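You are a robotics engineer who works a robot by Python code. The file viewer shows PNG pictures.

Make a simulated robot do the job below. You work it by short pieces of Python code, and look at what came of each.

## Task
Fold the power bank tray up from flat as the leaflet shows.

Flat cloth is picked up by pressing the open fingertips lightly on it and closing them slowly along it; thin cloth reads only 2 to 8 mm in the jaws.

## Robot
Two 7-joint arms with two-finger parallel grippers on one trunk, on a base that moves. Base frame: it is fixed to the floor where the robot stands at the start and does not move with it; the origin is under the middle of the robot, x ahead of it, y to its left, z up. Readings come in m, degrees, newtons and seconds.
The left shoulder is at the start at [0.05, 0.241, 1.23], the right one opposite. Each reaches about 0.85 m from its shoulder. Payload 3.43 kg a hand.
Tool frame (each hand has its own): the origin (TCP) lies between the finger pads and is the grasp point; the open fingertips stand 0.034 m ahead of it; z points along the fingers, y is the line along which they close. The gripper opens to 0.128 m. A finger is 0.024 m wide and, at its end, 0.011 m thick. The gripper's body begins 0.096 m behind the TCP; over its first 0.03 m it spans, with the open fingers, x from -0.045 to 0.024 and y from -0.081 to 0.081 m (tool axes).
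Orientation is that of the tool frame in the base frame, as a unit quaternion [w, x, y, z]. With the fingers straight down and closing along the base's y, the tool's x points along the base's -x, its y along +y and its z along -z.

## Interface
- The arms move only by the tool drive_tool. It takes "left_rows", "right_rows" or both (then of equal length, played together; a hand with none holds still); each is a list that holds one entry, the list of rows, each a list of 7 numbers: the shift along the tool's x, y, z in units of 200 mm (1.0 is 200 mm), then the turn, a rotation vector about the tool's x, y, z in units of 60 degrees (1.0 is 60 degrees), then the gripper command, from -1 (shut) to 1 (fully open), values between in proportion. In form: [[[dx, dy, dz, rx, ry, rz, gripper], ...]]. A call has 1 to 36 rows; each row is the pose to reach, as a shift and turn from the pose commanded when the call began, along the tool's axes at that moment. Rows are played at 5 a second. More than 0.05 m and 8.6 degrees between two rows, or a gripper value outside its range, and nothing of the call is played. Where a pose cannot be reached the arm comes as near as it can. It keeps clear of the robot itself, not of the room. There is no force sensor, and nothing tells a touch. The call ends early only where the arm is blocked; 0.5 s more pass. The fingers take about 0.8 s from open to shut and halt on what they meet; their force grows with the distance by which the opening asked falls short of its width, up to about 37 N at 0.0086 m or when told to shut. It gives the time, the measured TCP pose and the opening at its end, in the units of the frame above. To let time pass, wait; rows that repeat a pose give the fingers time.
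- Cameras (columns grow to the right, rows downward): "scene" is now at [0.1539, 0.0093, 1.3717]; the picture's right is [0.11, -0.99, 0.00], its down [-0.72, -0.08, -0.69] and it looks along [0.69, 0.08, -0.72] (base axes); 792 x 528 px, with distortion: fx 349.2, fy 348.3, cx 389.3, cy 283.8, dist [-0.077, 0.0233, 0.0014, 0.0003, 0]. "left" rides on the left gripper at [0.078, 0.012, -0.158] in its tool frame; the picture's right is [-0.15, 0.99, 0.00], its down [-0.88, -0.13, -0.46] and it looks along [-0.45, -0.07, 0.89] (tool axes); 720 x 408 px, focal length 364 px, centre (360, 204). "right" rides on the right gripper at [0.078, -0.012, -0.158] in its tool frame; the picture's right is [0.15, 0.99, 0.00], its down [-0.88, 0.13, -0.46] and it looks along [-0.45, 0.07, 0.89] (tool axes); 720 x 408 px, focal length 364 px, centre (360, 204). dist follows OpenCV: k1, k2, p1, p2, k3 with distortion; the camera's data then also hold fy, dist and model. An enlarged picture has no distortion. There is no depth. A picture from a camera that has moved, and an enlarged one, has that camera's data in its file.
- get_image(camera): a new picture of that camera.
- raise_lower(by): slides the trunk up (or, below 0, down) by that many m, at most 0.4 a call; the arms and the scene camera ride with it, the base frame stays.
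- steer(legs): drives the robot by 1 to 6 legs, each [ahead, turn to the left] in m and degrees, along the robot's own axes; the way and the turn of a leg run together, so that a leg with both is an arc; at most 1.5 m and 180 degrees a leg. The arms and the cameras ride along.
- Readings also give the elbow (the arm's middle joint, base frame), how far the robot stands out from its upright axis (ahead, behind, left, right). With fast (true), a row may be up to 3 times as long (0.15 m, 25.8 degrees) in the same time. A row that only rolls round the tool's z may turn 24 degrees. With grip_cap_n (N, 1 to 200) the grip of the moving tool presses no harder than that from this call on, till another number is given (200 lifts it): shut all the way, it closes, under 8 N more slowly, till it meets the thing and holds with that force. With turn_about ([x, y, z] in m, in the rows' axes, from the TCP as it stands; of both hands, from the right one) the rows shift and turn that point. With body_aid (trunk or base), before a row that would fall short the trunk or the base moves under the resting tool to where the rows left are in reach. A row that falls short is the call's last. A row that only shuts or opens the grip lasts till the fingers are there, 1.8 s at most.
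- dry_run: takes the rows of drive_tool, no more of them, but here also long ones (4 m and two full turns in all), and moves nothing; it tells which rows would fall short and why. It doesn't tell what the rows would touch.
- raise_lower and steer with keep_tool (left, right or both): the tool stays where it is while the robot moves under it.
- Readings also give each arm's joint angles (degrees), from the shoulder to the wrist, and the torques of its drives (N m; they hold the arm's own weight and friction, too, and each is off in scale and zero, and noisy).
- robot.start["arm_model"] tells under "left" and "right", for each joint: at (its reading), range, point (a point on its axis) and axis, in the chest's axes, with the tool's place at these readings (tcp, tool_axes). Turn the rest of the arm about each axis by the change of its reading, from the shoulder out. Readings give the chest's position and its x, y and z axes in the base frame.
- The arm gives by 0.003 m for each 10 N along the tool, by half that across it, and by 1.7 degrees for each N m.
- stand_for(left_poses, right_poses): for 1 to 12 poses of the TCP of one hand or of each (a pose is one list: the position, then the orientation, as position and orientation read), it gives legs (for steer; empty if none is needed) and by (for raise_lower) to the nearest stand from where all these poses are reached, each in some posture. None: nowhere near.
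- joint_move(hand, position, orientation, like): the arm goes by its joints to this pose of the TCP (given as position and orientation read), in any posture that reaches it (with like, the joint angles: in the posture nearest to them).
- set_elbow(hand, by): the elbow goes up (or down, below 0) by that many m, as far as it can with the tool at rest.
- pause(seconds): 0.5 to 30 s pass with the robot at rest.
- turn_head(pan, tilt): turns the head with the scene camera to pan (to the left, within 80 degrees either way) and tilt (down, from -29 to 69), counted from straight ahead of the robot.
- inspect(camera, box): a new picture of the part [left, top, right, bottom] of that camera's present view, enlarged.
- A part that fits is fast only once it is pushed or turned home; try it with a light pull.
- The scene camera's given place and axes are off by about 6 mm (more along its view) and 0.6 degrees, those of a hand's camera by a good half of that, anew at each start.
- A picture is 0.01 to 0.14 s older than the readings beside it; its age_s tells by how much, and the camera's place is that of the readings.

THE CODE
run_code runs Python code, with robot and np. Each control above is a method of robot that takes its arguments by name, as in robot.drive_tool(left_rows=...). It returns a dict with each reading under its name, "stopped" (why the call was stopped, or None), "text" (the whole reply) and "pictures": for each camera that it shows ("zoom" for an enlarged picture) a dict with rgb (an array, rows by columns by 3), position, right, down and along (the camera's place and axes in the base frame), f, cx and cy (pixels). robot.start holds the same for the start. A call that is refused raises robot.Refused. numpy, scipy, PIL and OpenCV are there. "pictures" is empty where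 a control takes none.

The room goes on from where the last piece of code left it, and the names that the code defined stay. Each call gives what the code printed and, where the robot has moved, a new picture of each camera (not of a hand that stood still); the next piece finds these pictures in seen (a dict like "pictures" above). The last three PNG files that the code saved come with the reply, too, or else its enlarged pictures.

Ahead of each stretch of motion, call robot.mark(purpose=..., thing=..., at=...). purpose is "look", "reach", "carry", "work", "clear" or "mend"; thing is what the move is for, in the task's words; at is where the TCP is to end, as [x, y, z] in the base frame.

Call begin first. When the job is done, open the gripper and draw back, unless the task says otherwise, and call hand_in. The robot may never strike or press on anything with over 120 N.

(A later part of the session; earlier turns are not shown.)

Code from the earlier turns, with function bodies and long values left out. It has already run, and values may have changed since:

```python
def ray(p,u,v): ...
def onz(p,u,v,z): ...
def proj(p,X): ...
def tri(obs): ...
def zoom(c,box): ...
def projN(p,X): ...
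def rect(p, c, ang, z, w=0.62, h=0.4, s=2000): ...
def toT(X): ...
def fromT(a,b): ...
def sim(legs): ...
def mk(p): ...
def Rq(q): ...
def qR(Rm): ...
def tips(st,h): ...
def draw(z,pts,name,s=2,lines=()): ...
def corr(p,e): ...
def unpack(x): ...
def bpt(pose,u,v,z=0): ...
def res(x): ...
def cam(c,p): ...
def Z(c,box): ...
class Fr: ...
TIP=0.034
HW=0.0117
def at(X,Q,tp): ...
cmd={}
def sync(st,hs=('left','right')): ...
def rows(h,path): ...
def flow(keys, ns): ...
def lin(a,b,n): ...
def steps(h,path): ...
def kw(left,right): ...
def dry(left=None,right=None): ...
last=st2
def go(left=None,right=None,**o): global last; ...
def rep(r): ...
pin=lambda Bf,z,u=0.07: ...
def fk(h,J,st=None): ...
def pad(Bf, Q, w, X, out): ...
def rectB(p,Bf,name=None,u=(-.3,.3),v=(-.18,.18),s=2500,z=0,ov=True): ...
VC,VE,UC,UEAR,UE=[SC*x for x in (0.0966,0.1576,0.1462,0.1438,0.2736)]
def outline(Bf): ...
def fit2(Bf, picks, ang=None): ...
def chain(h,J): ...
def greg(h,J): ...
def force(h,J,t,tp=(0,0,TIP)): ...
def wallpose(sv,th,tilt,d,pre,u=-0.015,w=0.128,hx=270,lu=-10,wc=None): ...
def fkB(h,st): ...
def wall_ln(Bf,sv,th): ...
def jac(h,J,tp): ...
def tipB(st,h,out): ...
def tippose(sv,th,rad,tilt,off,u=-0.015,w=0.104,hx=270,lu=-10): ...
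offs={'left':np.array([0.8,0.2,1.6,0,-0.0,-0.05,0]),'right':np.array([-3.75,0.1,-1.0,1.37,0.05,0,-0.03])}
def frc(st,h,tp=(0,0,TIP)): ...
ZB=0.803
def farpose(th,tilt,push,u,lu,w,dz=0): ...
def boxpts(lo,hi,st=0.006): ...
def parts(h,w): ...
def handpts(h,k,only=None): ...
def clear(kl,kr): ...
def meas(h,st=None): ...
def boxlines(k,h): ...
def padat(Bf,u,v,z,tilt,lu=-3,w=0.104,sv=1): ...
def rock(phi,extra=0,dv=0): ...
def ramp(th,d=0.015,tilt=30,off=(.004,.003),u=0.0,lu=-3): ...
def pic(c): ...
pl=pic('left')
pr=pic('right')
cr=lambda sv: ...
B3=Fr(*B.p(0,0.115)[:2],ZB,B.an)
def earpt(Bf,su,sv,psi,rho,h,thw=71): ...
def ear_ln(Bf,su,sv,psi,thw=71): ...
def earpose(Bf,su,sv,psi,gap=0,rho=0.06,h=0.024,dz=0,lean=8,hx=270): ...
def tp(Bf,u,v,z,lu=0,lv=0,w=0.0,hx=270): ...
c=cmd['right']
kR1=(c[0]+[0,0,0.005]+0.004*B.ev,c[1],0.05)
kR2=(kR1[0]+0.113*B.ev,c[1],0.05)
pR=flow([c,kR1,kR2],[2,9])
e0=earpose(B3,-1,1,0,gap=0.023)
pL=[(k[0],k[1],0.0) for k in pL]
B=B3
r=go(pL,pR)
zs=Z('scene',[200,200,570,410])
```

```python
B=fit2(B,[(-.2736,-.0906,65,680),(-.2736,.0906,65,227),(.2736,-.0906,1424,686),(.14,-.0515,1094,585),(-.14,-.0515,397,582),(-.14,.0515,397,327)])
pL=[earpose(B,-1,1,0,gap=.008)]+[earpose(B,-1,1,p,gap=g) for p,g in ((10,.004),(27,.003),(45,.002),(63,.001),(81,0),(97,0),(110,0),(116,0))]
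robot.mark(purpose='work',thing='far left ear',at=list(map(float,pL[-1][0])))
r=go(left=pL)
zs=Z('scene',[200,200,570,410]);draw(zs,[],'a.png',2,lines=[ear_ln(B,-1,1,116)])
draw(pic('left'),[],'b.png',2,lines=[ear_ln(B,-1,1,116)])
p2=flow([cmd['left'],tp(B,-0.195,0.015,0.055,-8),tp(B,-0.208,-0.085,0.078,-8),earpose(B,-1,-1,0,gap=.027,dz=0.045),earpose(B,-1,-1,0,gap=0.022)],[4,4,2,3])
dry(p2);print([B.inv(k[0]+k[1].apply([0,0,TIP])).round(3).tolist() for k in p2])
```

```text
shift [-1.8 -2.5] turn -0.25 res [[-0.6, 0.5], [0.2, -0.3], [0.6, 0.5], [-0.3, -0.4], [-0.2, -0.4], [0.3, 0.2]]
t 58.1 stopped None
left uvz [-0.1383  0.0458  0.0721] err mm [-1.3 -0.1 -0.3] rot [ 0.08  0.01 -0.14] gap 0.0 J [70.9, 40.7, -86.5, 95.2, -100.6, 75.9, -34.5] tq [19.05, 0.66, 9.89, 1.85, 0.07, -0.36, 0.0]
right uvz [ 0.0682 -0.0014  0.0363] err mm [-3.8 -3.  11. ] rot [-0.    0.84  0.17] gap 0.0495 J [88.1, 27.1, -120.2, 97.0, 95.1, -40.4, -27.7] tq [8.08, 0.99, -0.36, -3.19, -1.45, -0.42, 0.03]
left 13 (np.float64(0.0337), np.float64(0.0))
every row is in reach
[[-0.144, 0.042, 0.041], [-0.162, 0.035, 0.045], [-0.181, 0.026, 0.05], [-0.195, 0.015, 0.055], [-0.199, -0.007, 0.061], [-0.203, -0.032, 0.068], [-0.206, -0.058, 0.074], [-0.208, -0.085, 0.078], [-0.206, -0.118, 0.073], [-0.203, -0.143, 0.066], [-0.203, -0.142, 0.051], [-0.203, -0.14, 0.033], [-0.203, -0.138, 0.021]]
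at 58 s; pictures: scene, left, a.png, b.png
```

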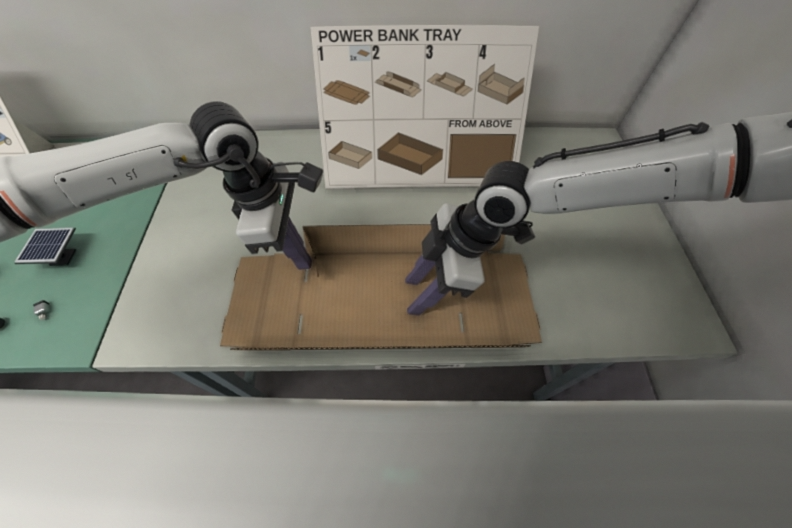

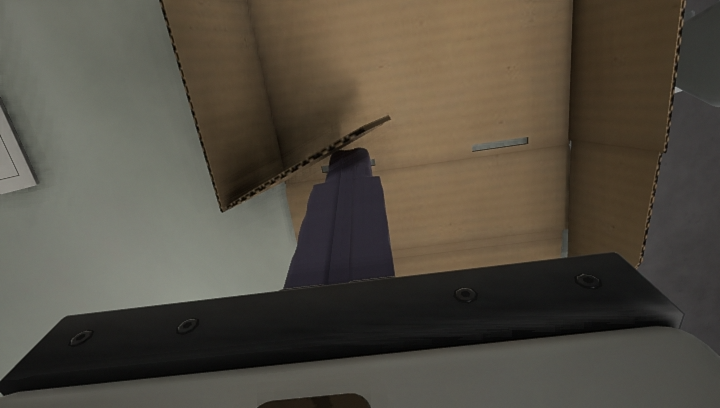

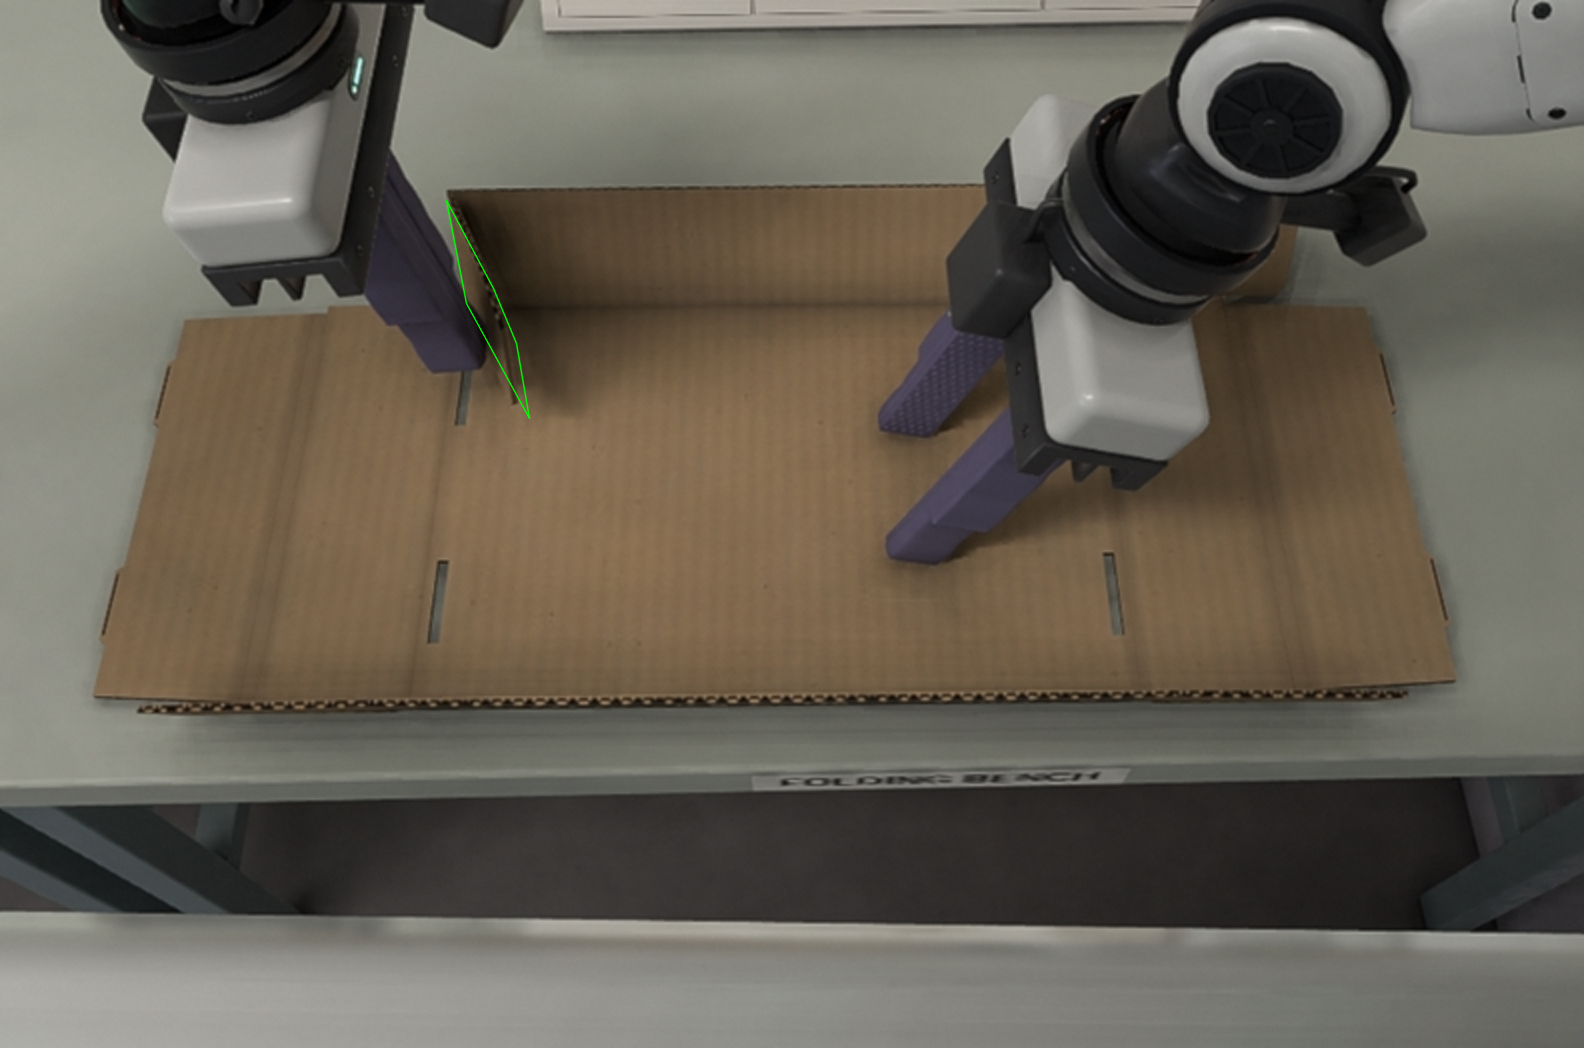

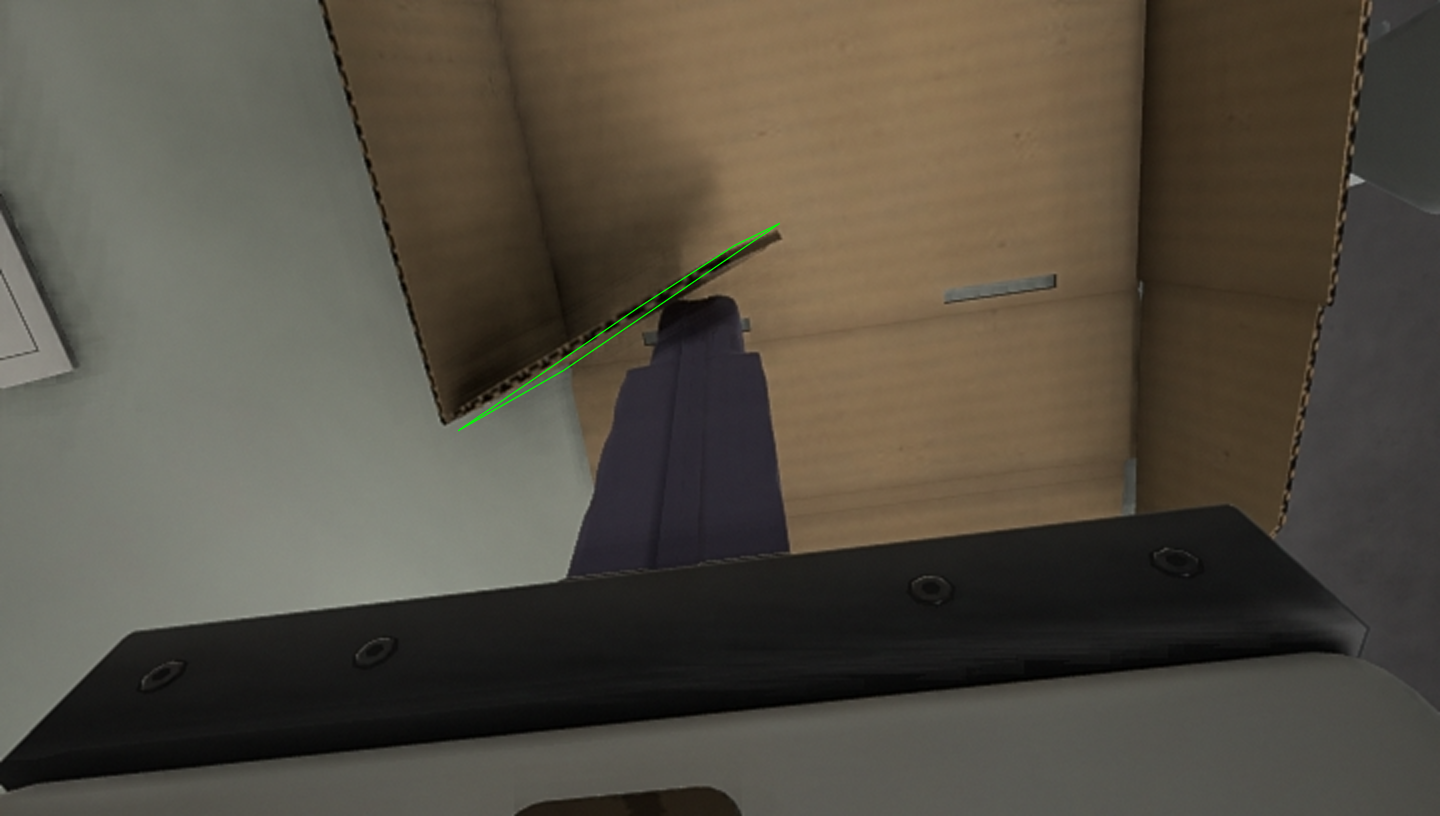

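```python
robot.mark(purpose='reach',thing='near left ear',at=list(map(float,p2[-1][0])))
r=go(left=p2)
zs=Z('scene',[200,200,570,410]);draw(zs,[],'a.png',2,lines=[ear_ln(B,-1,1,p,68) for p in (45,60,75)])
draw(pic('left'),[],'b.png',2,lines=[ear_ln(B,-1,1,p,68) for p in (45,60,75)]);
```

```text
t 61.7 stopped None
left uvz [-0.2089 -0.1356  0.0537] err mm [-1.   2.9 -1.2] rot [ 0.05 -0.14 -0.14] gap 0.0 J [60.9, 69.7, -92.3, 133.7, -115.1, 68.7, -22.0] tq [10.62, 1.88, 6.97, 2.33, 0.01, -0.12, -0.06]
right uvz [ 0.0683 -0.0013  0.0363] err mm [-3.8 -2.9 11. ] rot [-0.    0.84  0.17] gap 0.0495 J [88.1, 27.1, -120.2, 97.0, 95.1, -40.4, -27.8] tq [8.47, 0.78, -0.32, -2.93, -1.4, -0.45, -0.01]
at 62 s; pictures: scene, left, a.png, b.png
```

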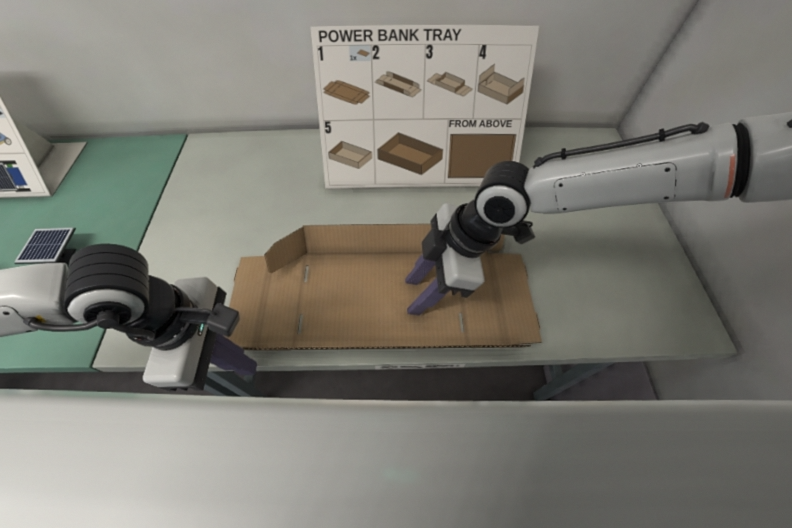

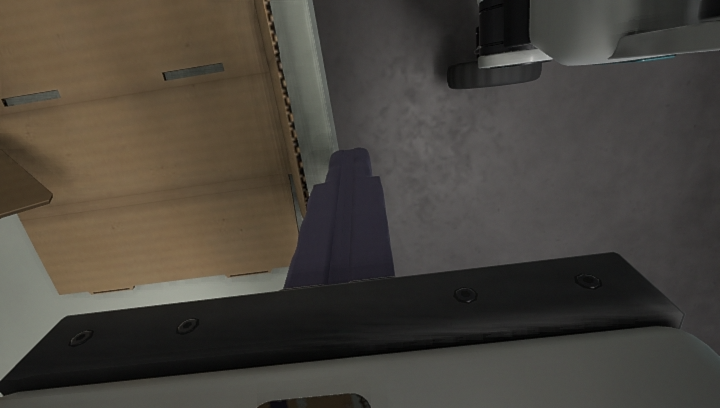

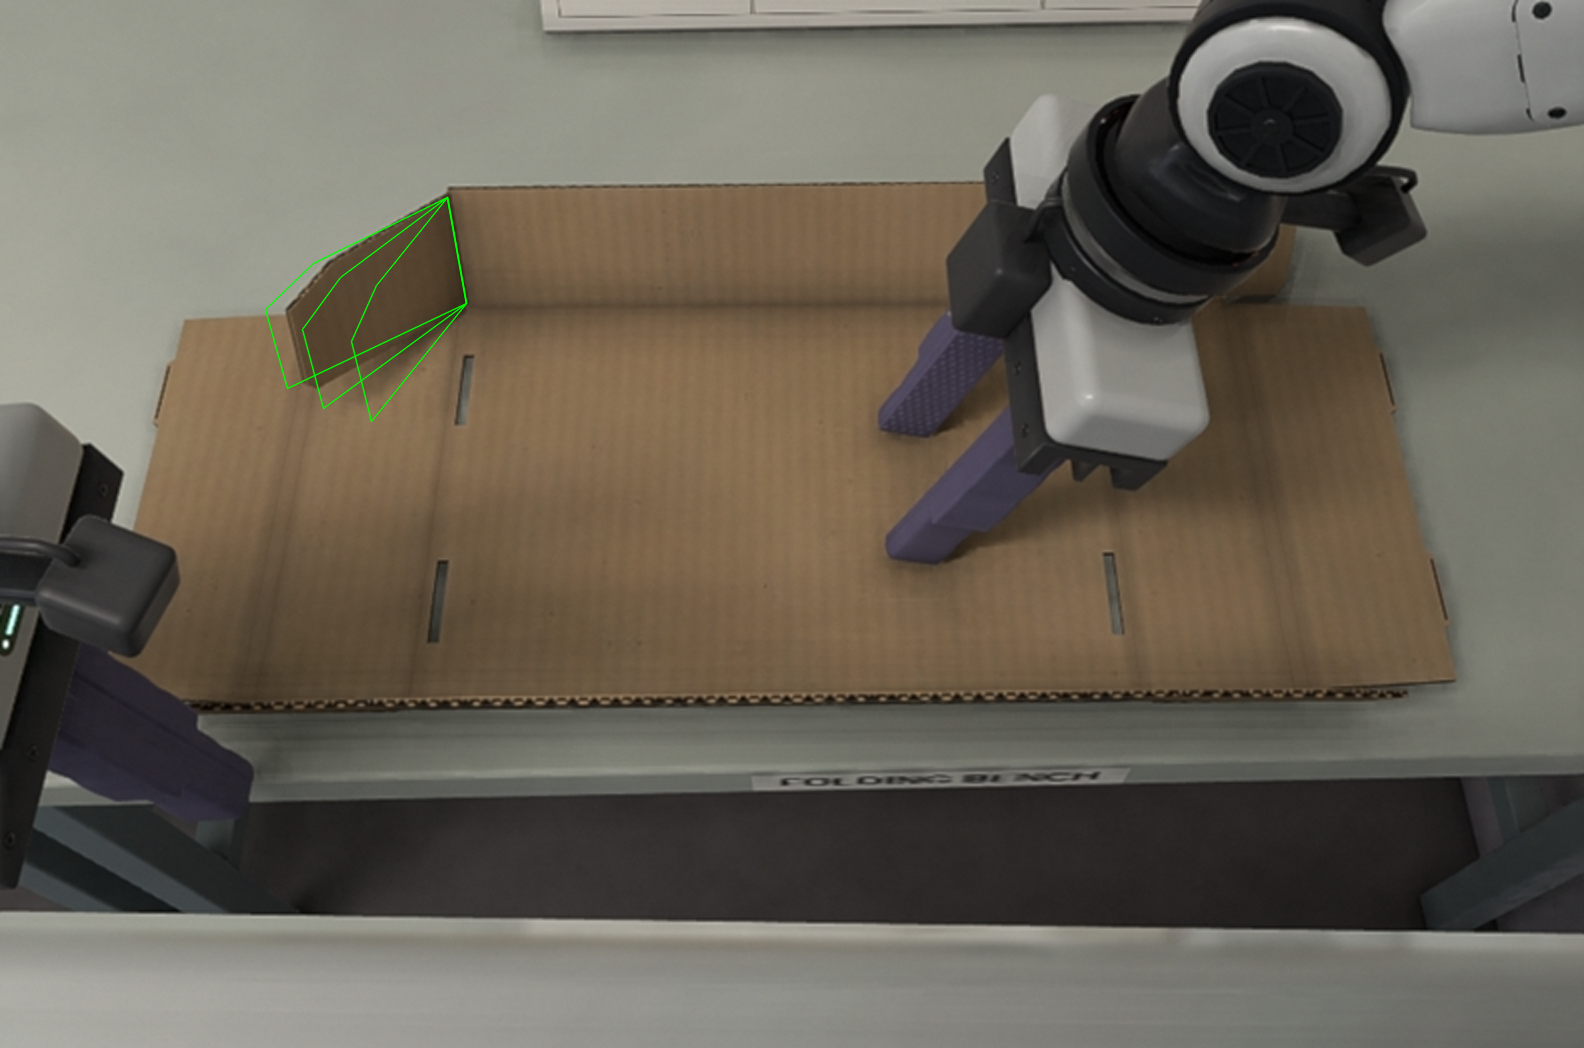

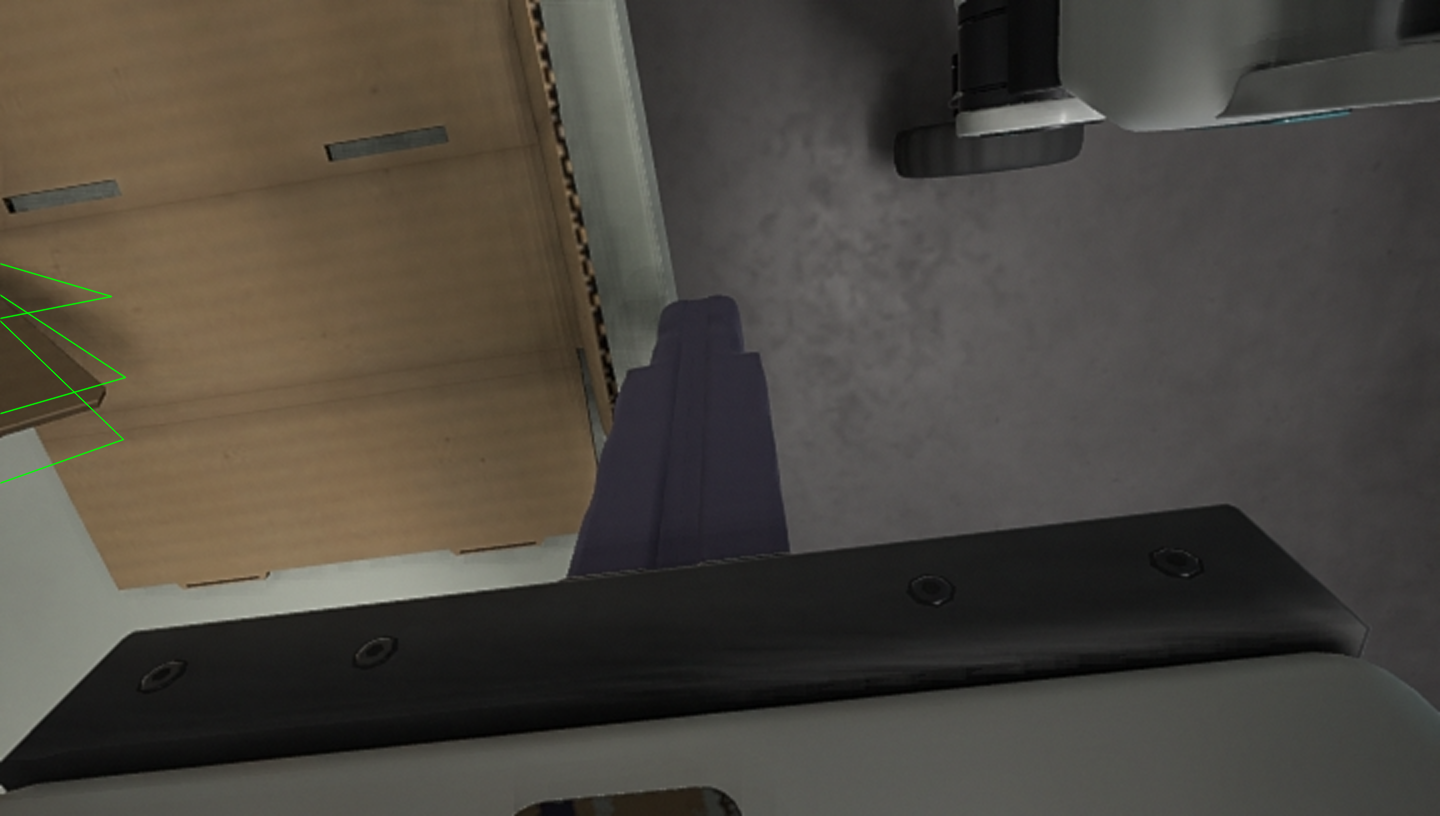

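```python
EARS=((10,.004),(27,.003),(45,.002),(63,.001),(81,0),(98,0),(113,0),(122,0))
pL=[earpose(B,-1,-1,0,gap=.008)]+[earpose(B,-1,-1,p,gap=g) for p,g in EARS]
robot.mark(purpose='work',thing='near left ear',at=list(map(float,pL[-1][0])))
r=go(left=pL)
def pinL(z,u=-0.03,lean=20,w=0.05,Bf=None):
    Bf=Bf or B;Q=Bf.q(270,lu=-lean);return (at(Bf.p(u,0,z),Q,[-HW,0,TIP]),Q,w)
p2=flow([cmd['left'],tp(B,-0.15,-0.03,0.075,-10),tp(B,-0.125,-0.012,0.105,-14),pinL(0.07,-0.055),pinL(0.006)],[3,2,4,4])+lin(pinL(0.006),pinL(-0.011),3)
p2=[(k[0],k[1],0.0 if i<6 else 0.05) for i,k in enumerate(p2)]
print(min(clear(k,meas('right')) for k in p2));dry(p2);print([B.inv(k[0]+k[1].apply([0,0,TIP])).round(3).tolist() for k in p2])
```

```text
t 64.5 stopped None
left uvz [-0.1322 -0.0435  0.0697] err mm [-1.1  3.5 -1.7] rot [ 0.05 -0.14 -0.14] gap 0.0 J [68.7, 48.2, -89.1, 116.2, -106.5, 75.3, -20.3] tq [13.95, 1.14, 8.06, 2.55, 0.14, -0.38, -0.07]
right uvz [ 0.0683 -0.0012  0.0363] err mm [-3.7 -2.8 11. ] rot [-0.    0.84  0.17] gap 0.0495 J [88.5, 27.2, -120.1, 97.3, 95.3, -40.7, -27.7] tq [8.33, 0.83, -0.41, -3.06, -1.41, -0.43, -0.03]
(0.0521, 'f2', 'f2')
left 16 (np.float64(0.0231), np.float64(2.1))
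every row is in reach
[[-0.133, -0.043, 0.047], [-0.144, -0.036, 0.061], [-0.15, -0.03, 0.075], [-0.139, -0.021, 0.092], [-0.125, -0.012, 0.105], [-0.106, -0.007, 0.1], [-0.083, -0.004, 0.093], [-0.061, -0.002, 0.084], [-0.044, 0.0, 0.074], [-0.036, 0.0, 0.058], [-0.029, 0.0, 0.039], [-0.023, 0.0, 0.021], [-0.019, -0.0, 0.01], [-0.019, -0.0, 0.004], [-0.019, -0.0, -0.001], [-0.019, -0.0, -0.007]]
at 65 s; pictures: scene, left
```

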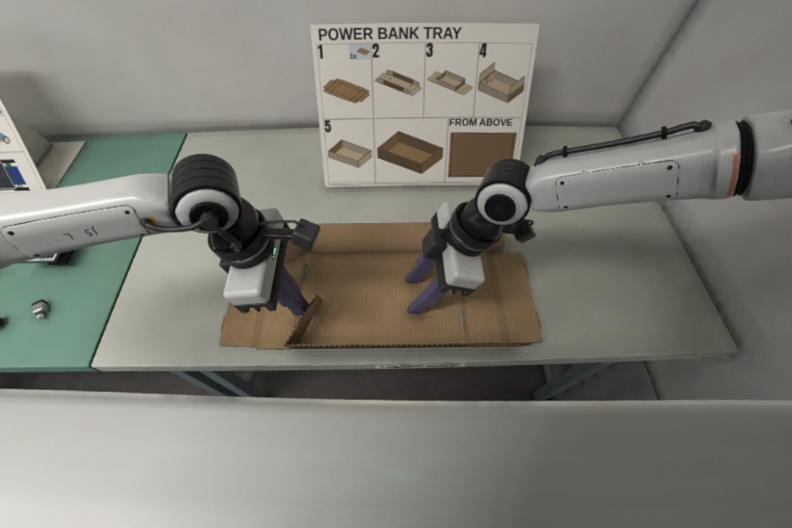

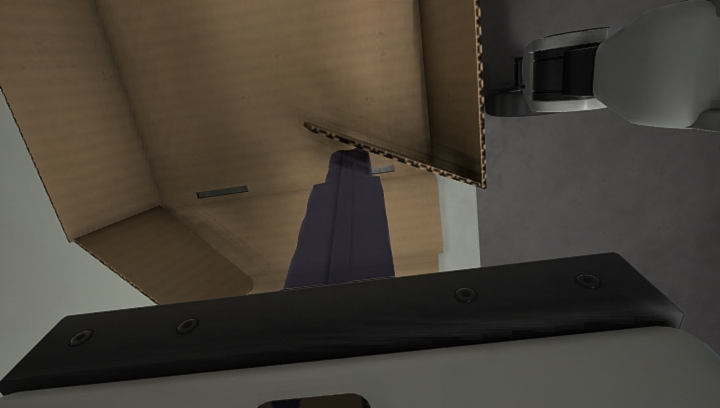

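```python
robot.mark(purpose='reach',thing='floor of the tray, to hold it',at=list(map(float,p2[-1][0])))
r=go(left=p2);frc(r,'left')
c=cmd['right']
pR=flow([c,(c[0]+[0,0,0.02],c[1],.05),tp(B,0.14,-0.06,0.082,13),earpose(B,1,-1,0,gap=.028,dz=0.052),earpose(B,1,-1,0,gap=0.023)],[2,5,4,3])
pR=[(k[0],k[1],0.05 if i<2 else 0.0) for i,k in enumerate(pR)]
print([B.inv(k[0]+k[1].apply([0,0,TIP])).round(3).tolist() for k in pR]);dry(right=pR)
robot.mark(purpose='reach',thing='near right ear',at=list(map(float,pR[-1][0])))
r=go(right=pR)
zs=Z('scene',[200,200,570,410]);rectB(zs,B,'a.png');
```

```text
t 68.0 stopped None
left uvz [-0.0318 -0.0004  0.0348] err mm [-1.1 -0.4  9.8] rot [-0.01 -0.14 -0.23] gap 0.05 J [63.3, 34.2, -87.3, 98.7, -105.0, 63.0, -25.7] tq [6.89, -1.12, 0.38, -1.15, -0.8, -0.89, -0.1]
right uvz [ 0.0683 -0.0012  0.0363] err mm [-3.7 -2.8 11. ] rot [0.16 0.66 0.31] gap 0.0495 J [88.1, 27.1, -120.2, 96.7, 95.3, -40.5, -28.0] tq [7.58, -0.32, -0.08, -2.12, -0.9, -0.59, -0.01]
left force uvz [ 11.9   4.9 -34.8] res [ 0.22 -0.02 -0.16 -0.21  0.11 -0.03 -0.1 ]
[[0.06, 0.001, 0.002], [0.06, 0.001, 0.013], [0.07, -0.006, 0.027], [0.085, -0.017, 0.044], [0.103, -0.031, 0.06], [0.122, -0.045, 0.073], [0.14, -0.06, 0.082], [0.158, -0.082, 0.081], [0.176, -0.107, 0.079], [0.193, -0.13, 0.076], [0.203, -0.144, 0.073], [0.203, -0.143, 0.057], [0.203, -0.141, 0.036], [0.203, -0.139, 0.021]]
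right 14 (np.float64(0.031), np.float64(1.7))
every row is in reach
t 71.9 stopped None
left uvz [-0.0302  0.0013  0.0357] err mm [ 0.4  1.3 10.7] rot [ 0.1  -0.33 -0.12] gap 0.05 J [64.0, 34.3, -88.0, 99.0, -104.7, 62.4, -25.4] tq [7.09, 0.95, -0.3, -1.02, -0.93, -0.06, -0.06]
right uvz [ 0.2085 -0.1378  0.0556] err mm [0.6 1.7 0.7] rot [ 0.18  0.03 -0.06] gap 0.0 J [91.4, 55.0, -124.7, 132.5, 67.9, -57.3, -9.7] tq [9.61, -1.51, 4.79, 1.97, 0.2, 0.14, -0.04]
at 72 s; pictures: scene, right, left, a.png
```

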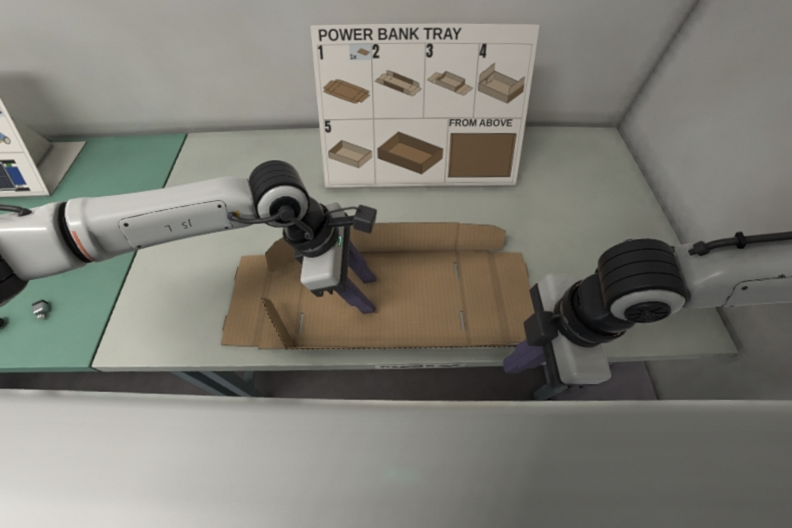

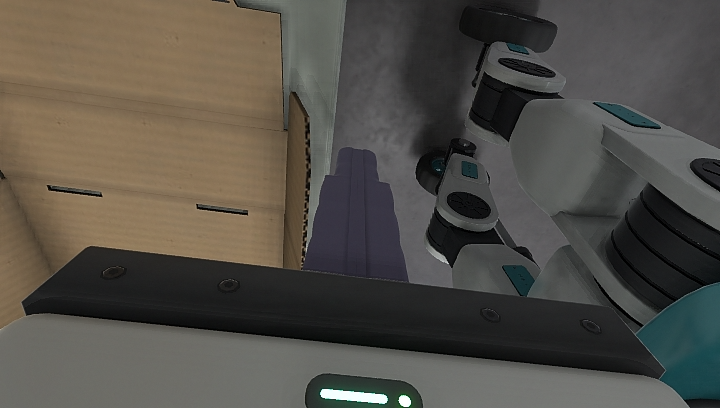

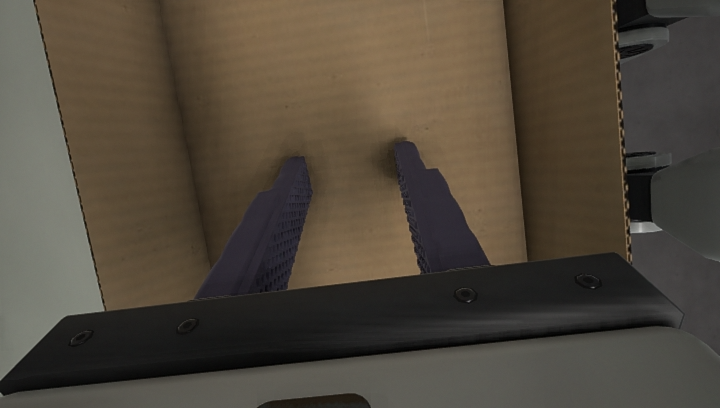

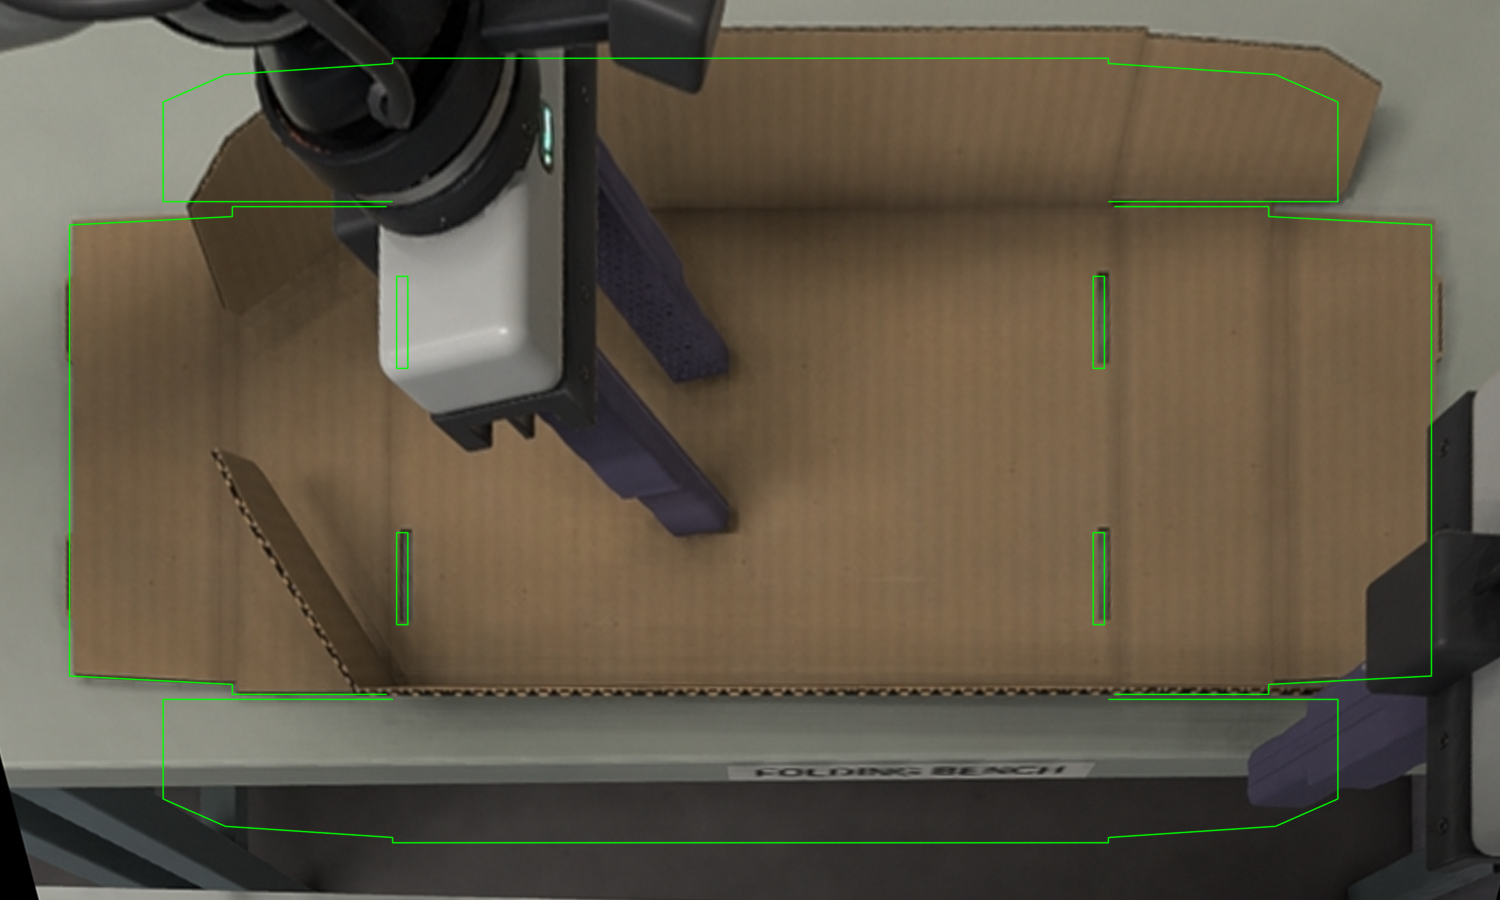

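```python
B=Fr(*B.p(0.0012,0.0008)[:2],ZB,B.an)
pR=[earpose(B,1,-1,0,gap=.008)]+[earpose(B,1,-1,p,gap=g) for p,g in EARS[:-1]+((120,0),)]
robot.mark(purpose='work',thing='near right ear',at=list(map(float,pR[-1][0])))
r=go(right=pR)
p2=flow([cmd['right'],tp(B,0.195,-0.015,0.055,8,hx=245),tp(B,0.208,0.085,0.08,8,hx=215),earpose(B,1,1,0,gap=.031,dz=0.047,hx=198),earpose(B,1,1,0,gap=0.024,hx=180)],[4,4,3,3])
dry(right=p2);print([B.inv(k[0]+k[1].apply([0,0,TIP])).round(3).tolist() for k in p2])
robot.mark(purpose='reach',thing='far right ear',at=list(map(float,p2[-1][0])))
r=go(right=p2)
pR=[earpose(B,1,1,0,gap=.008,hx=180)]+[earpose(B,1,1,p,gap=g,hx=180) for p,g in EARS]
print(min(clear(meas('left'),k) for k in pR));dry(right=pR)
```

```text
t 74.5 stopped None
left uvz [-0.0314  0.0006  0.0357] err mm [ 0.5  1.4 10.7] rot [ 0.1  -0.33 -0.12] gap 0.05 J [63.8, 34.2, -88.1, 98.8, -104.8, 62.2, -25.5] tq [6.82, 0.05, -0.68, -1.1, -0.85, -0.02, -0.11]
right uvz [ 0.1335 -0.0478  0.071 ] err mm [ 0.5 -1.3 -0.8] rot [ 0.27  0.1  -0.07] gap 0.0 J [91.5, 36.3, -116.1, 112.9, 82.8, -58.4, -14.0] tq [12.03, -0.09, 5.84, 1.32, 0.29, 0.13, -0.09]
right 14 (np.float64(0.0278), np.float64(7.7))
every row is in reach
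[[0.141, -0.042, 0.041], [0.16, -0.036, 0.045], [0.18, -0.027, 0.05], [0.195, -0.015, 0.055], [0.199, 0.007, 0.062], [0.203, 0.033, 0.069], [0.206, 0.06, 0.076], [0.208, 0.085, 0.08], [0.207, 0.109, 0.077], [0.205, 0.132, 0.073], [0.203, 0.147, 0.068], [0.203, 0.145, 0.053], [0.203, 0.143, 0.034], [0.203, 0.14, 0.021]]
t 77.8 stopped None
left uvz [-0.0314  0.0006  0.0357] err mm [ 0.5  1.4 10.7] rot [ 0.12 -0.32 -0.21] gap 0.05 J [63.8, 34.2, -88.1, 98.8, -104.8, 62.2, -25.5] tq [6.45, 0.49, -0.71, -1.13, -0.86, -0.02, -0.13]
right uvz [0.2088 0.14   0.0563] err mm [ 0.9 -0.4  1.4] rot [-0.03  0.03  0.36] gap 0.0 J [85.5, 25.7, -111.4, 61.4, 105.6, -63.4, 30.1] tq [17.51, 0.1, 5.16, -0.94, 0.12, 0.12, 0.05]
(0.0564, 'cam', 'body')
right 9 (np.float64(0.0224), np.float64(0.0))
every row is in reach
at 78 s; pictures: scene, right
```

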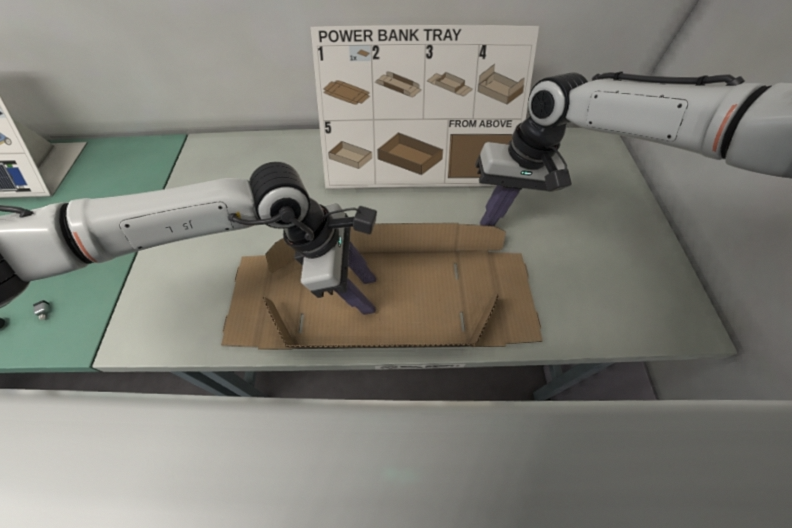

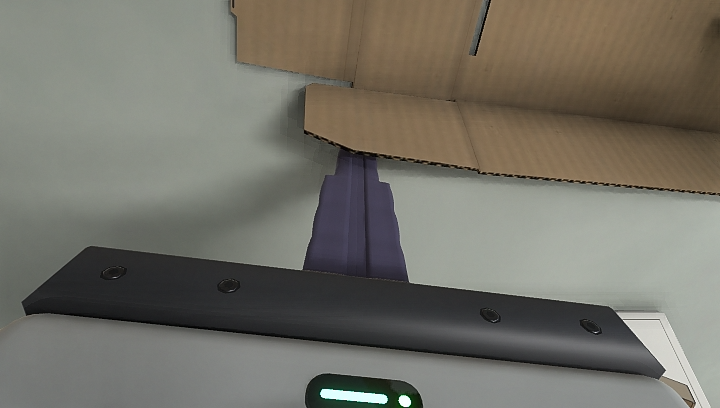

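```python
robot.mark(purpose='work',thing='far right ear',at=list(map(float,pR[-1][0])))
r=go(right=pR)
from scipy.optimize import minimize
L1,L2,L3=0.0617,0.0066,0.0585
def tipxy(a): c=np.cumsum(a);return np.array([np.dot([L1,L2,L3],np.cos(c)),np.dot([L1,L2,L3],np.sin(c))])
def simflap(path,t0,Mp=0.23,K=1400):
    t0=np.radians(t0);a=np.zeros(3);out=[]
    for g,short in path:
        X=(0.1268-short)*np.array([np.cos(np.radians(g)),np.sin(np.radians(g))])
        f=lambda a:1e3*(Mp*t0*np.log(np.cosh(a/t0)).sum()+0.5*K*((tipxy(a)-X)**2).sum())
        a=minimize(f,a+1e-3,bounds=[(0,1.57)]*3).x;F=K*(X-tipxy(a));b=a.sum()
        Fn=-(F@[np.cos(b),np.sin(b)]);Ft=F@[-np.sin(b),np.cos(b)]
        out.append(f"g{g} a{np.degrees(a).round(0)} N{Fn:.1f} T/N{Ft/Fn:.2f} dir{np.degrees(np.arctan2(F[1],-F[0])):.0f}")
    return out
path=[(0.3,.005),(3,.0052),(6,.0056),(10,.0062),(15,.007),(20,.008),(25,.009),(30,.010)]
for t0 in (7,14,25): print(t0,*simflap(path,t0),sep='\n  ')
```

```text
t 80.0 stopped None
left uvz [-0.0314  0.0006  0.0357] err mm [ 0.5  1.4 10.7] rot [ 0.12 -0.32 -0.21] gap 0.05 J [63.8, 34.2, -88.1, 98.8, -104.8, 62.2, -25.5] tq [6.68, 0.88, -0.49, -1.24, -0.88, 0.0, -0.12]
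right uvz [0.1294 0.0466 0.0749] err mm [-1.7 -0.4  3.5] rot [ 0.05 -0.1   0.24] gap 0.0 J [92.3, 27.7, -115.9, 90.6, 96.5, -58.4, 58.2] tq [14.53, -0.42, 6.66, -0.4, 0.28, 0.33, -0.03]
7
  g0.3 a[0. 0. 0.] N7.0 T/N0.01 dir0
  g3 a[2. 1. 1.] N7.2 T/N0.08 dir1
  g6 a[4. 2. 2.] N7.7 T/N0.15 dir1
  g10 a[6. 4. 3.] N8.2 T/N0.22 dir-1
  g15 a[9. 6. 5.] N8.9 T/N0.27 dir-5
  g20 a[12.  8.  7.] N9.4 T/N0.32 dir-9
  g25 a[12. 15. 11.] N7.8 T/N0.46 dir-13
  g30 a[12. 23. 11.] N5.7 T/N0.64 dir-14
14
  g0.3 a[0. 0. 0.] N7.0 T/N0.01 dir-0
  g3 a[2. 1. 1.] N7.2 T/N0.05 dir-1
  g6 a[3. 3. 3.] N7.6 T/N0.10 dir-3
  g10 a[5. 5. 5.] N7.9 T/N0.17 dir-5
  g15 a[7. 8. 8.] N7.9 T/N0.25 dir-9
  g20 a[ 9. 12. 11.] N7.5 T/N0.34 dir-12
  g25 a[10. 15. 14.] N6.6 T/N0.45 dir-15
  g30 a[13. 18. 16.] N5.7 T/N0.57 dir-17
25
  g0.3 a[0. 0. 0.] N7.0 T/N0.00 dir-0
  g3 a[1. 2. 2.] N7.1 T/N0.05 dir-2
  g6 a[1. 5. 5.] N7.3 T/N0.10 dir-5
  g10 a[2. 8. 8.] N7.1 T/N0.16 dir-9
  g15 a[ 4. 11. 11.] N6.5 T/N0.25 dir-12
  g20 a[ 6. 14. 14.] N5.9 T/N0.34 dir-16
  g25 a[ 9. 17. 16.] N5.2 T/N0.43 dir-18
  g30 a[11. 19. 18.] N4.5 T/N0.54 dir-21
at 80 s; pictures: scene, right
```

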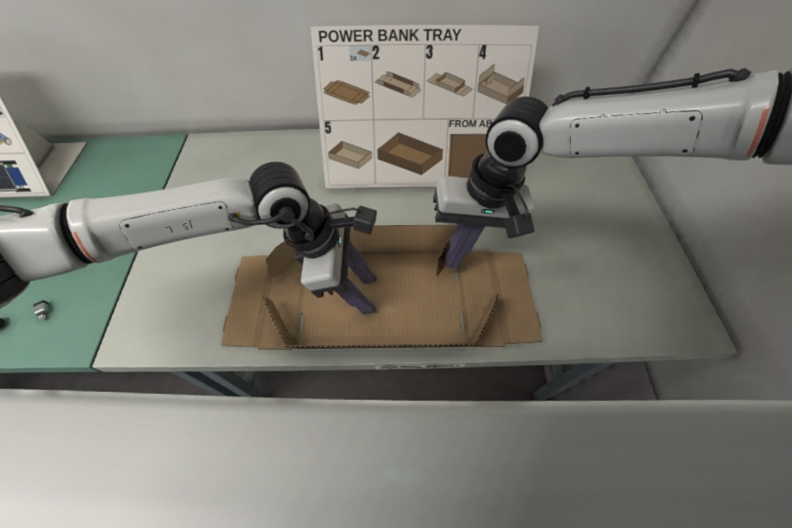

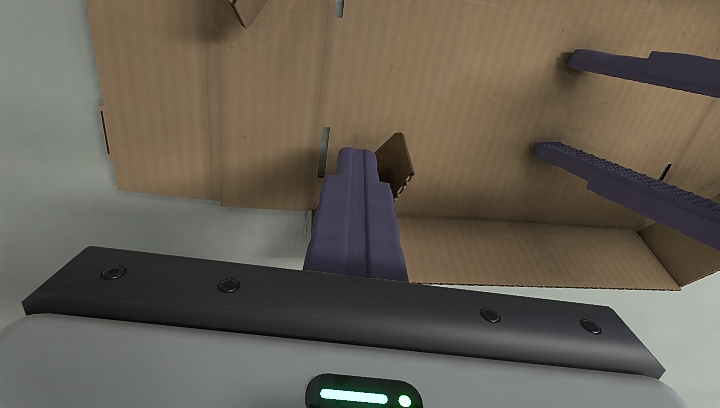

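```python
def endO(su,s,z,lam,w,hx=180,v=0):
    Q=B.q(hx,lu=su*lam);return pad(B,Q,w,B.p(su*(UC-s),v,z),su*B.eu)
LF=UE-UC;W0=0.065
k_a=tp(B,0.205,0.025,0.05,7,hx=180)
k_b=endO(1,-LF-0.012,0.035,5,W0);k_c=endO(1,-LF-0.006,0.003,4.5,W0);k_d=endO(1,-LF-0.006,-0.005,4.5,W0)
pR=flow([cmd['right'],k_a,k_b,k_c],[4,3,3])+lin(k_c,k_d,2)
pR=[(k[0],k[1],0.0 if i<5 else W0) for i,k in enumerate(pR)]
print([B.inv(k[0]+k[1].apply([0,0,TIP])).round(3).tolist() for k in pR]);dry(right=pR)
robot.mark(purpose='reach',thing='right end wall',at=list(map(float,pR[-1][0])))
r=go(right=pR);offs['right']=np.array([-2.6,0.1,-0.6,0.8,0.1,0.1,-0.03]);frc(r,'right');print(tipB(r,'right',B.eu))
z=Z('right',[220,80,420,193]);draw(z,tips(last,'right'),'c.png',lines=[[B.p(UE,-.09),B.p(UE,.09)]])
zs=Z('scene',[200,200,570,410]);rectB(zs,B,'a.png');
```

```text
[[0.14, 0.043, 0.04], [0.16, 0.038, 0.044], [0.184, 0.031, 0.048], [0.205, 0.025, 0.05], [0.223, 0.016, 0.047], [0.241, 0.007, 0.043], [0.252, -0.0, 0.038], [0.25, -0.0, 0.027], [0.248, -0.0, 0.014], [0.246, -0.0, 0.006], [0.246, -0.0, 0.002], [0.246, -0.0, -0.002]]
right 12 (np.float64(0.0244), np.float64(0.8))
every row is in reach
t 83.1 stopped None
left uvz [-0.0314  0.0006  0.0357] err mm [ 0.5  1.4 10.7] rot [ 0.12 -0.32 -0.21] gap 0.05 J [63.7, 34.2, -88.0, 98.7, -104.8, 62.1, -25.6] tq [6.03, 0.62, -0.56, -0.59, -0.82, 0.15, -0.12]
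right uvz [2.484e-01 2.000e-04 3.430e-02] err mm [-0.3  0.2  2.9] rot [-0.14 -0.53  0.21] gap 0.0645 J [92.6, 44.3, -124.1, 101.0, 88.2, -54.8, 54.5] tq [12.06, -0.81, 4.44, -0.22, -0.03, 0.58, -0.07]
right force uvz [-0.8  2.6 -9.5] res [ 0.28 -0.34 -0.29 -0.47  0.24  0.01 -0.04]
[ 2.78201772e-01  1.68366757e-04 -1.85324634e-03]
at 83 s; pictures: scene, right, c.png, a.png
```

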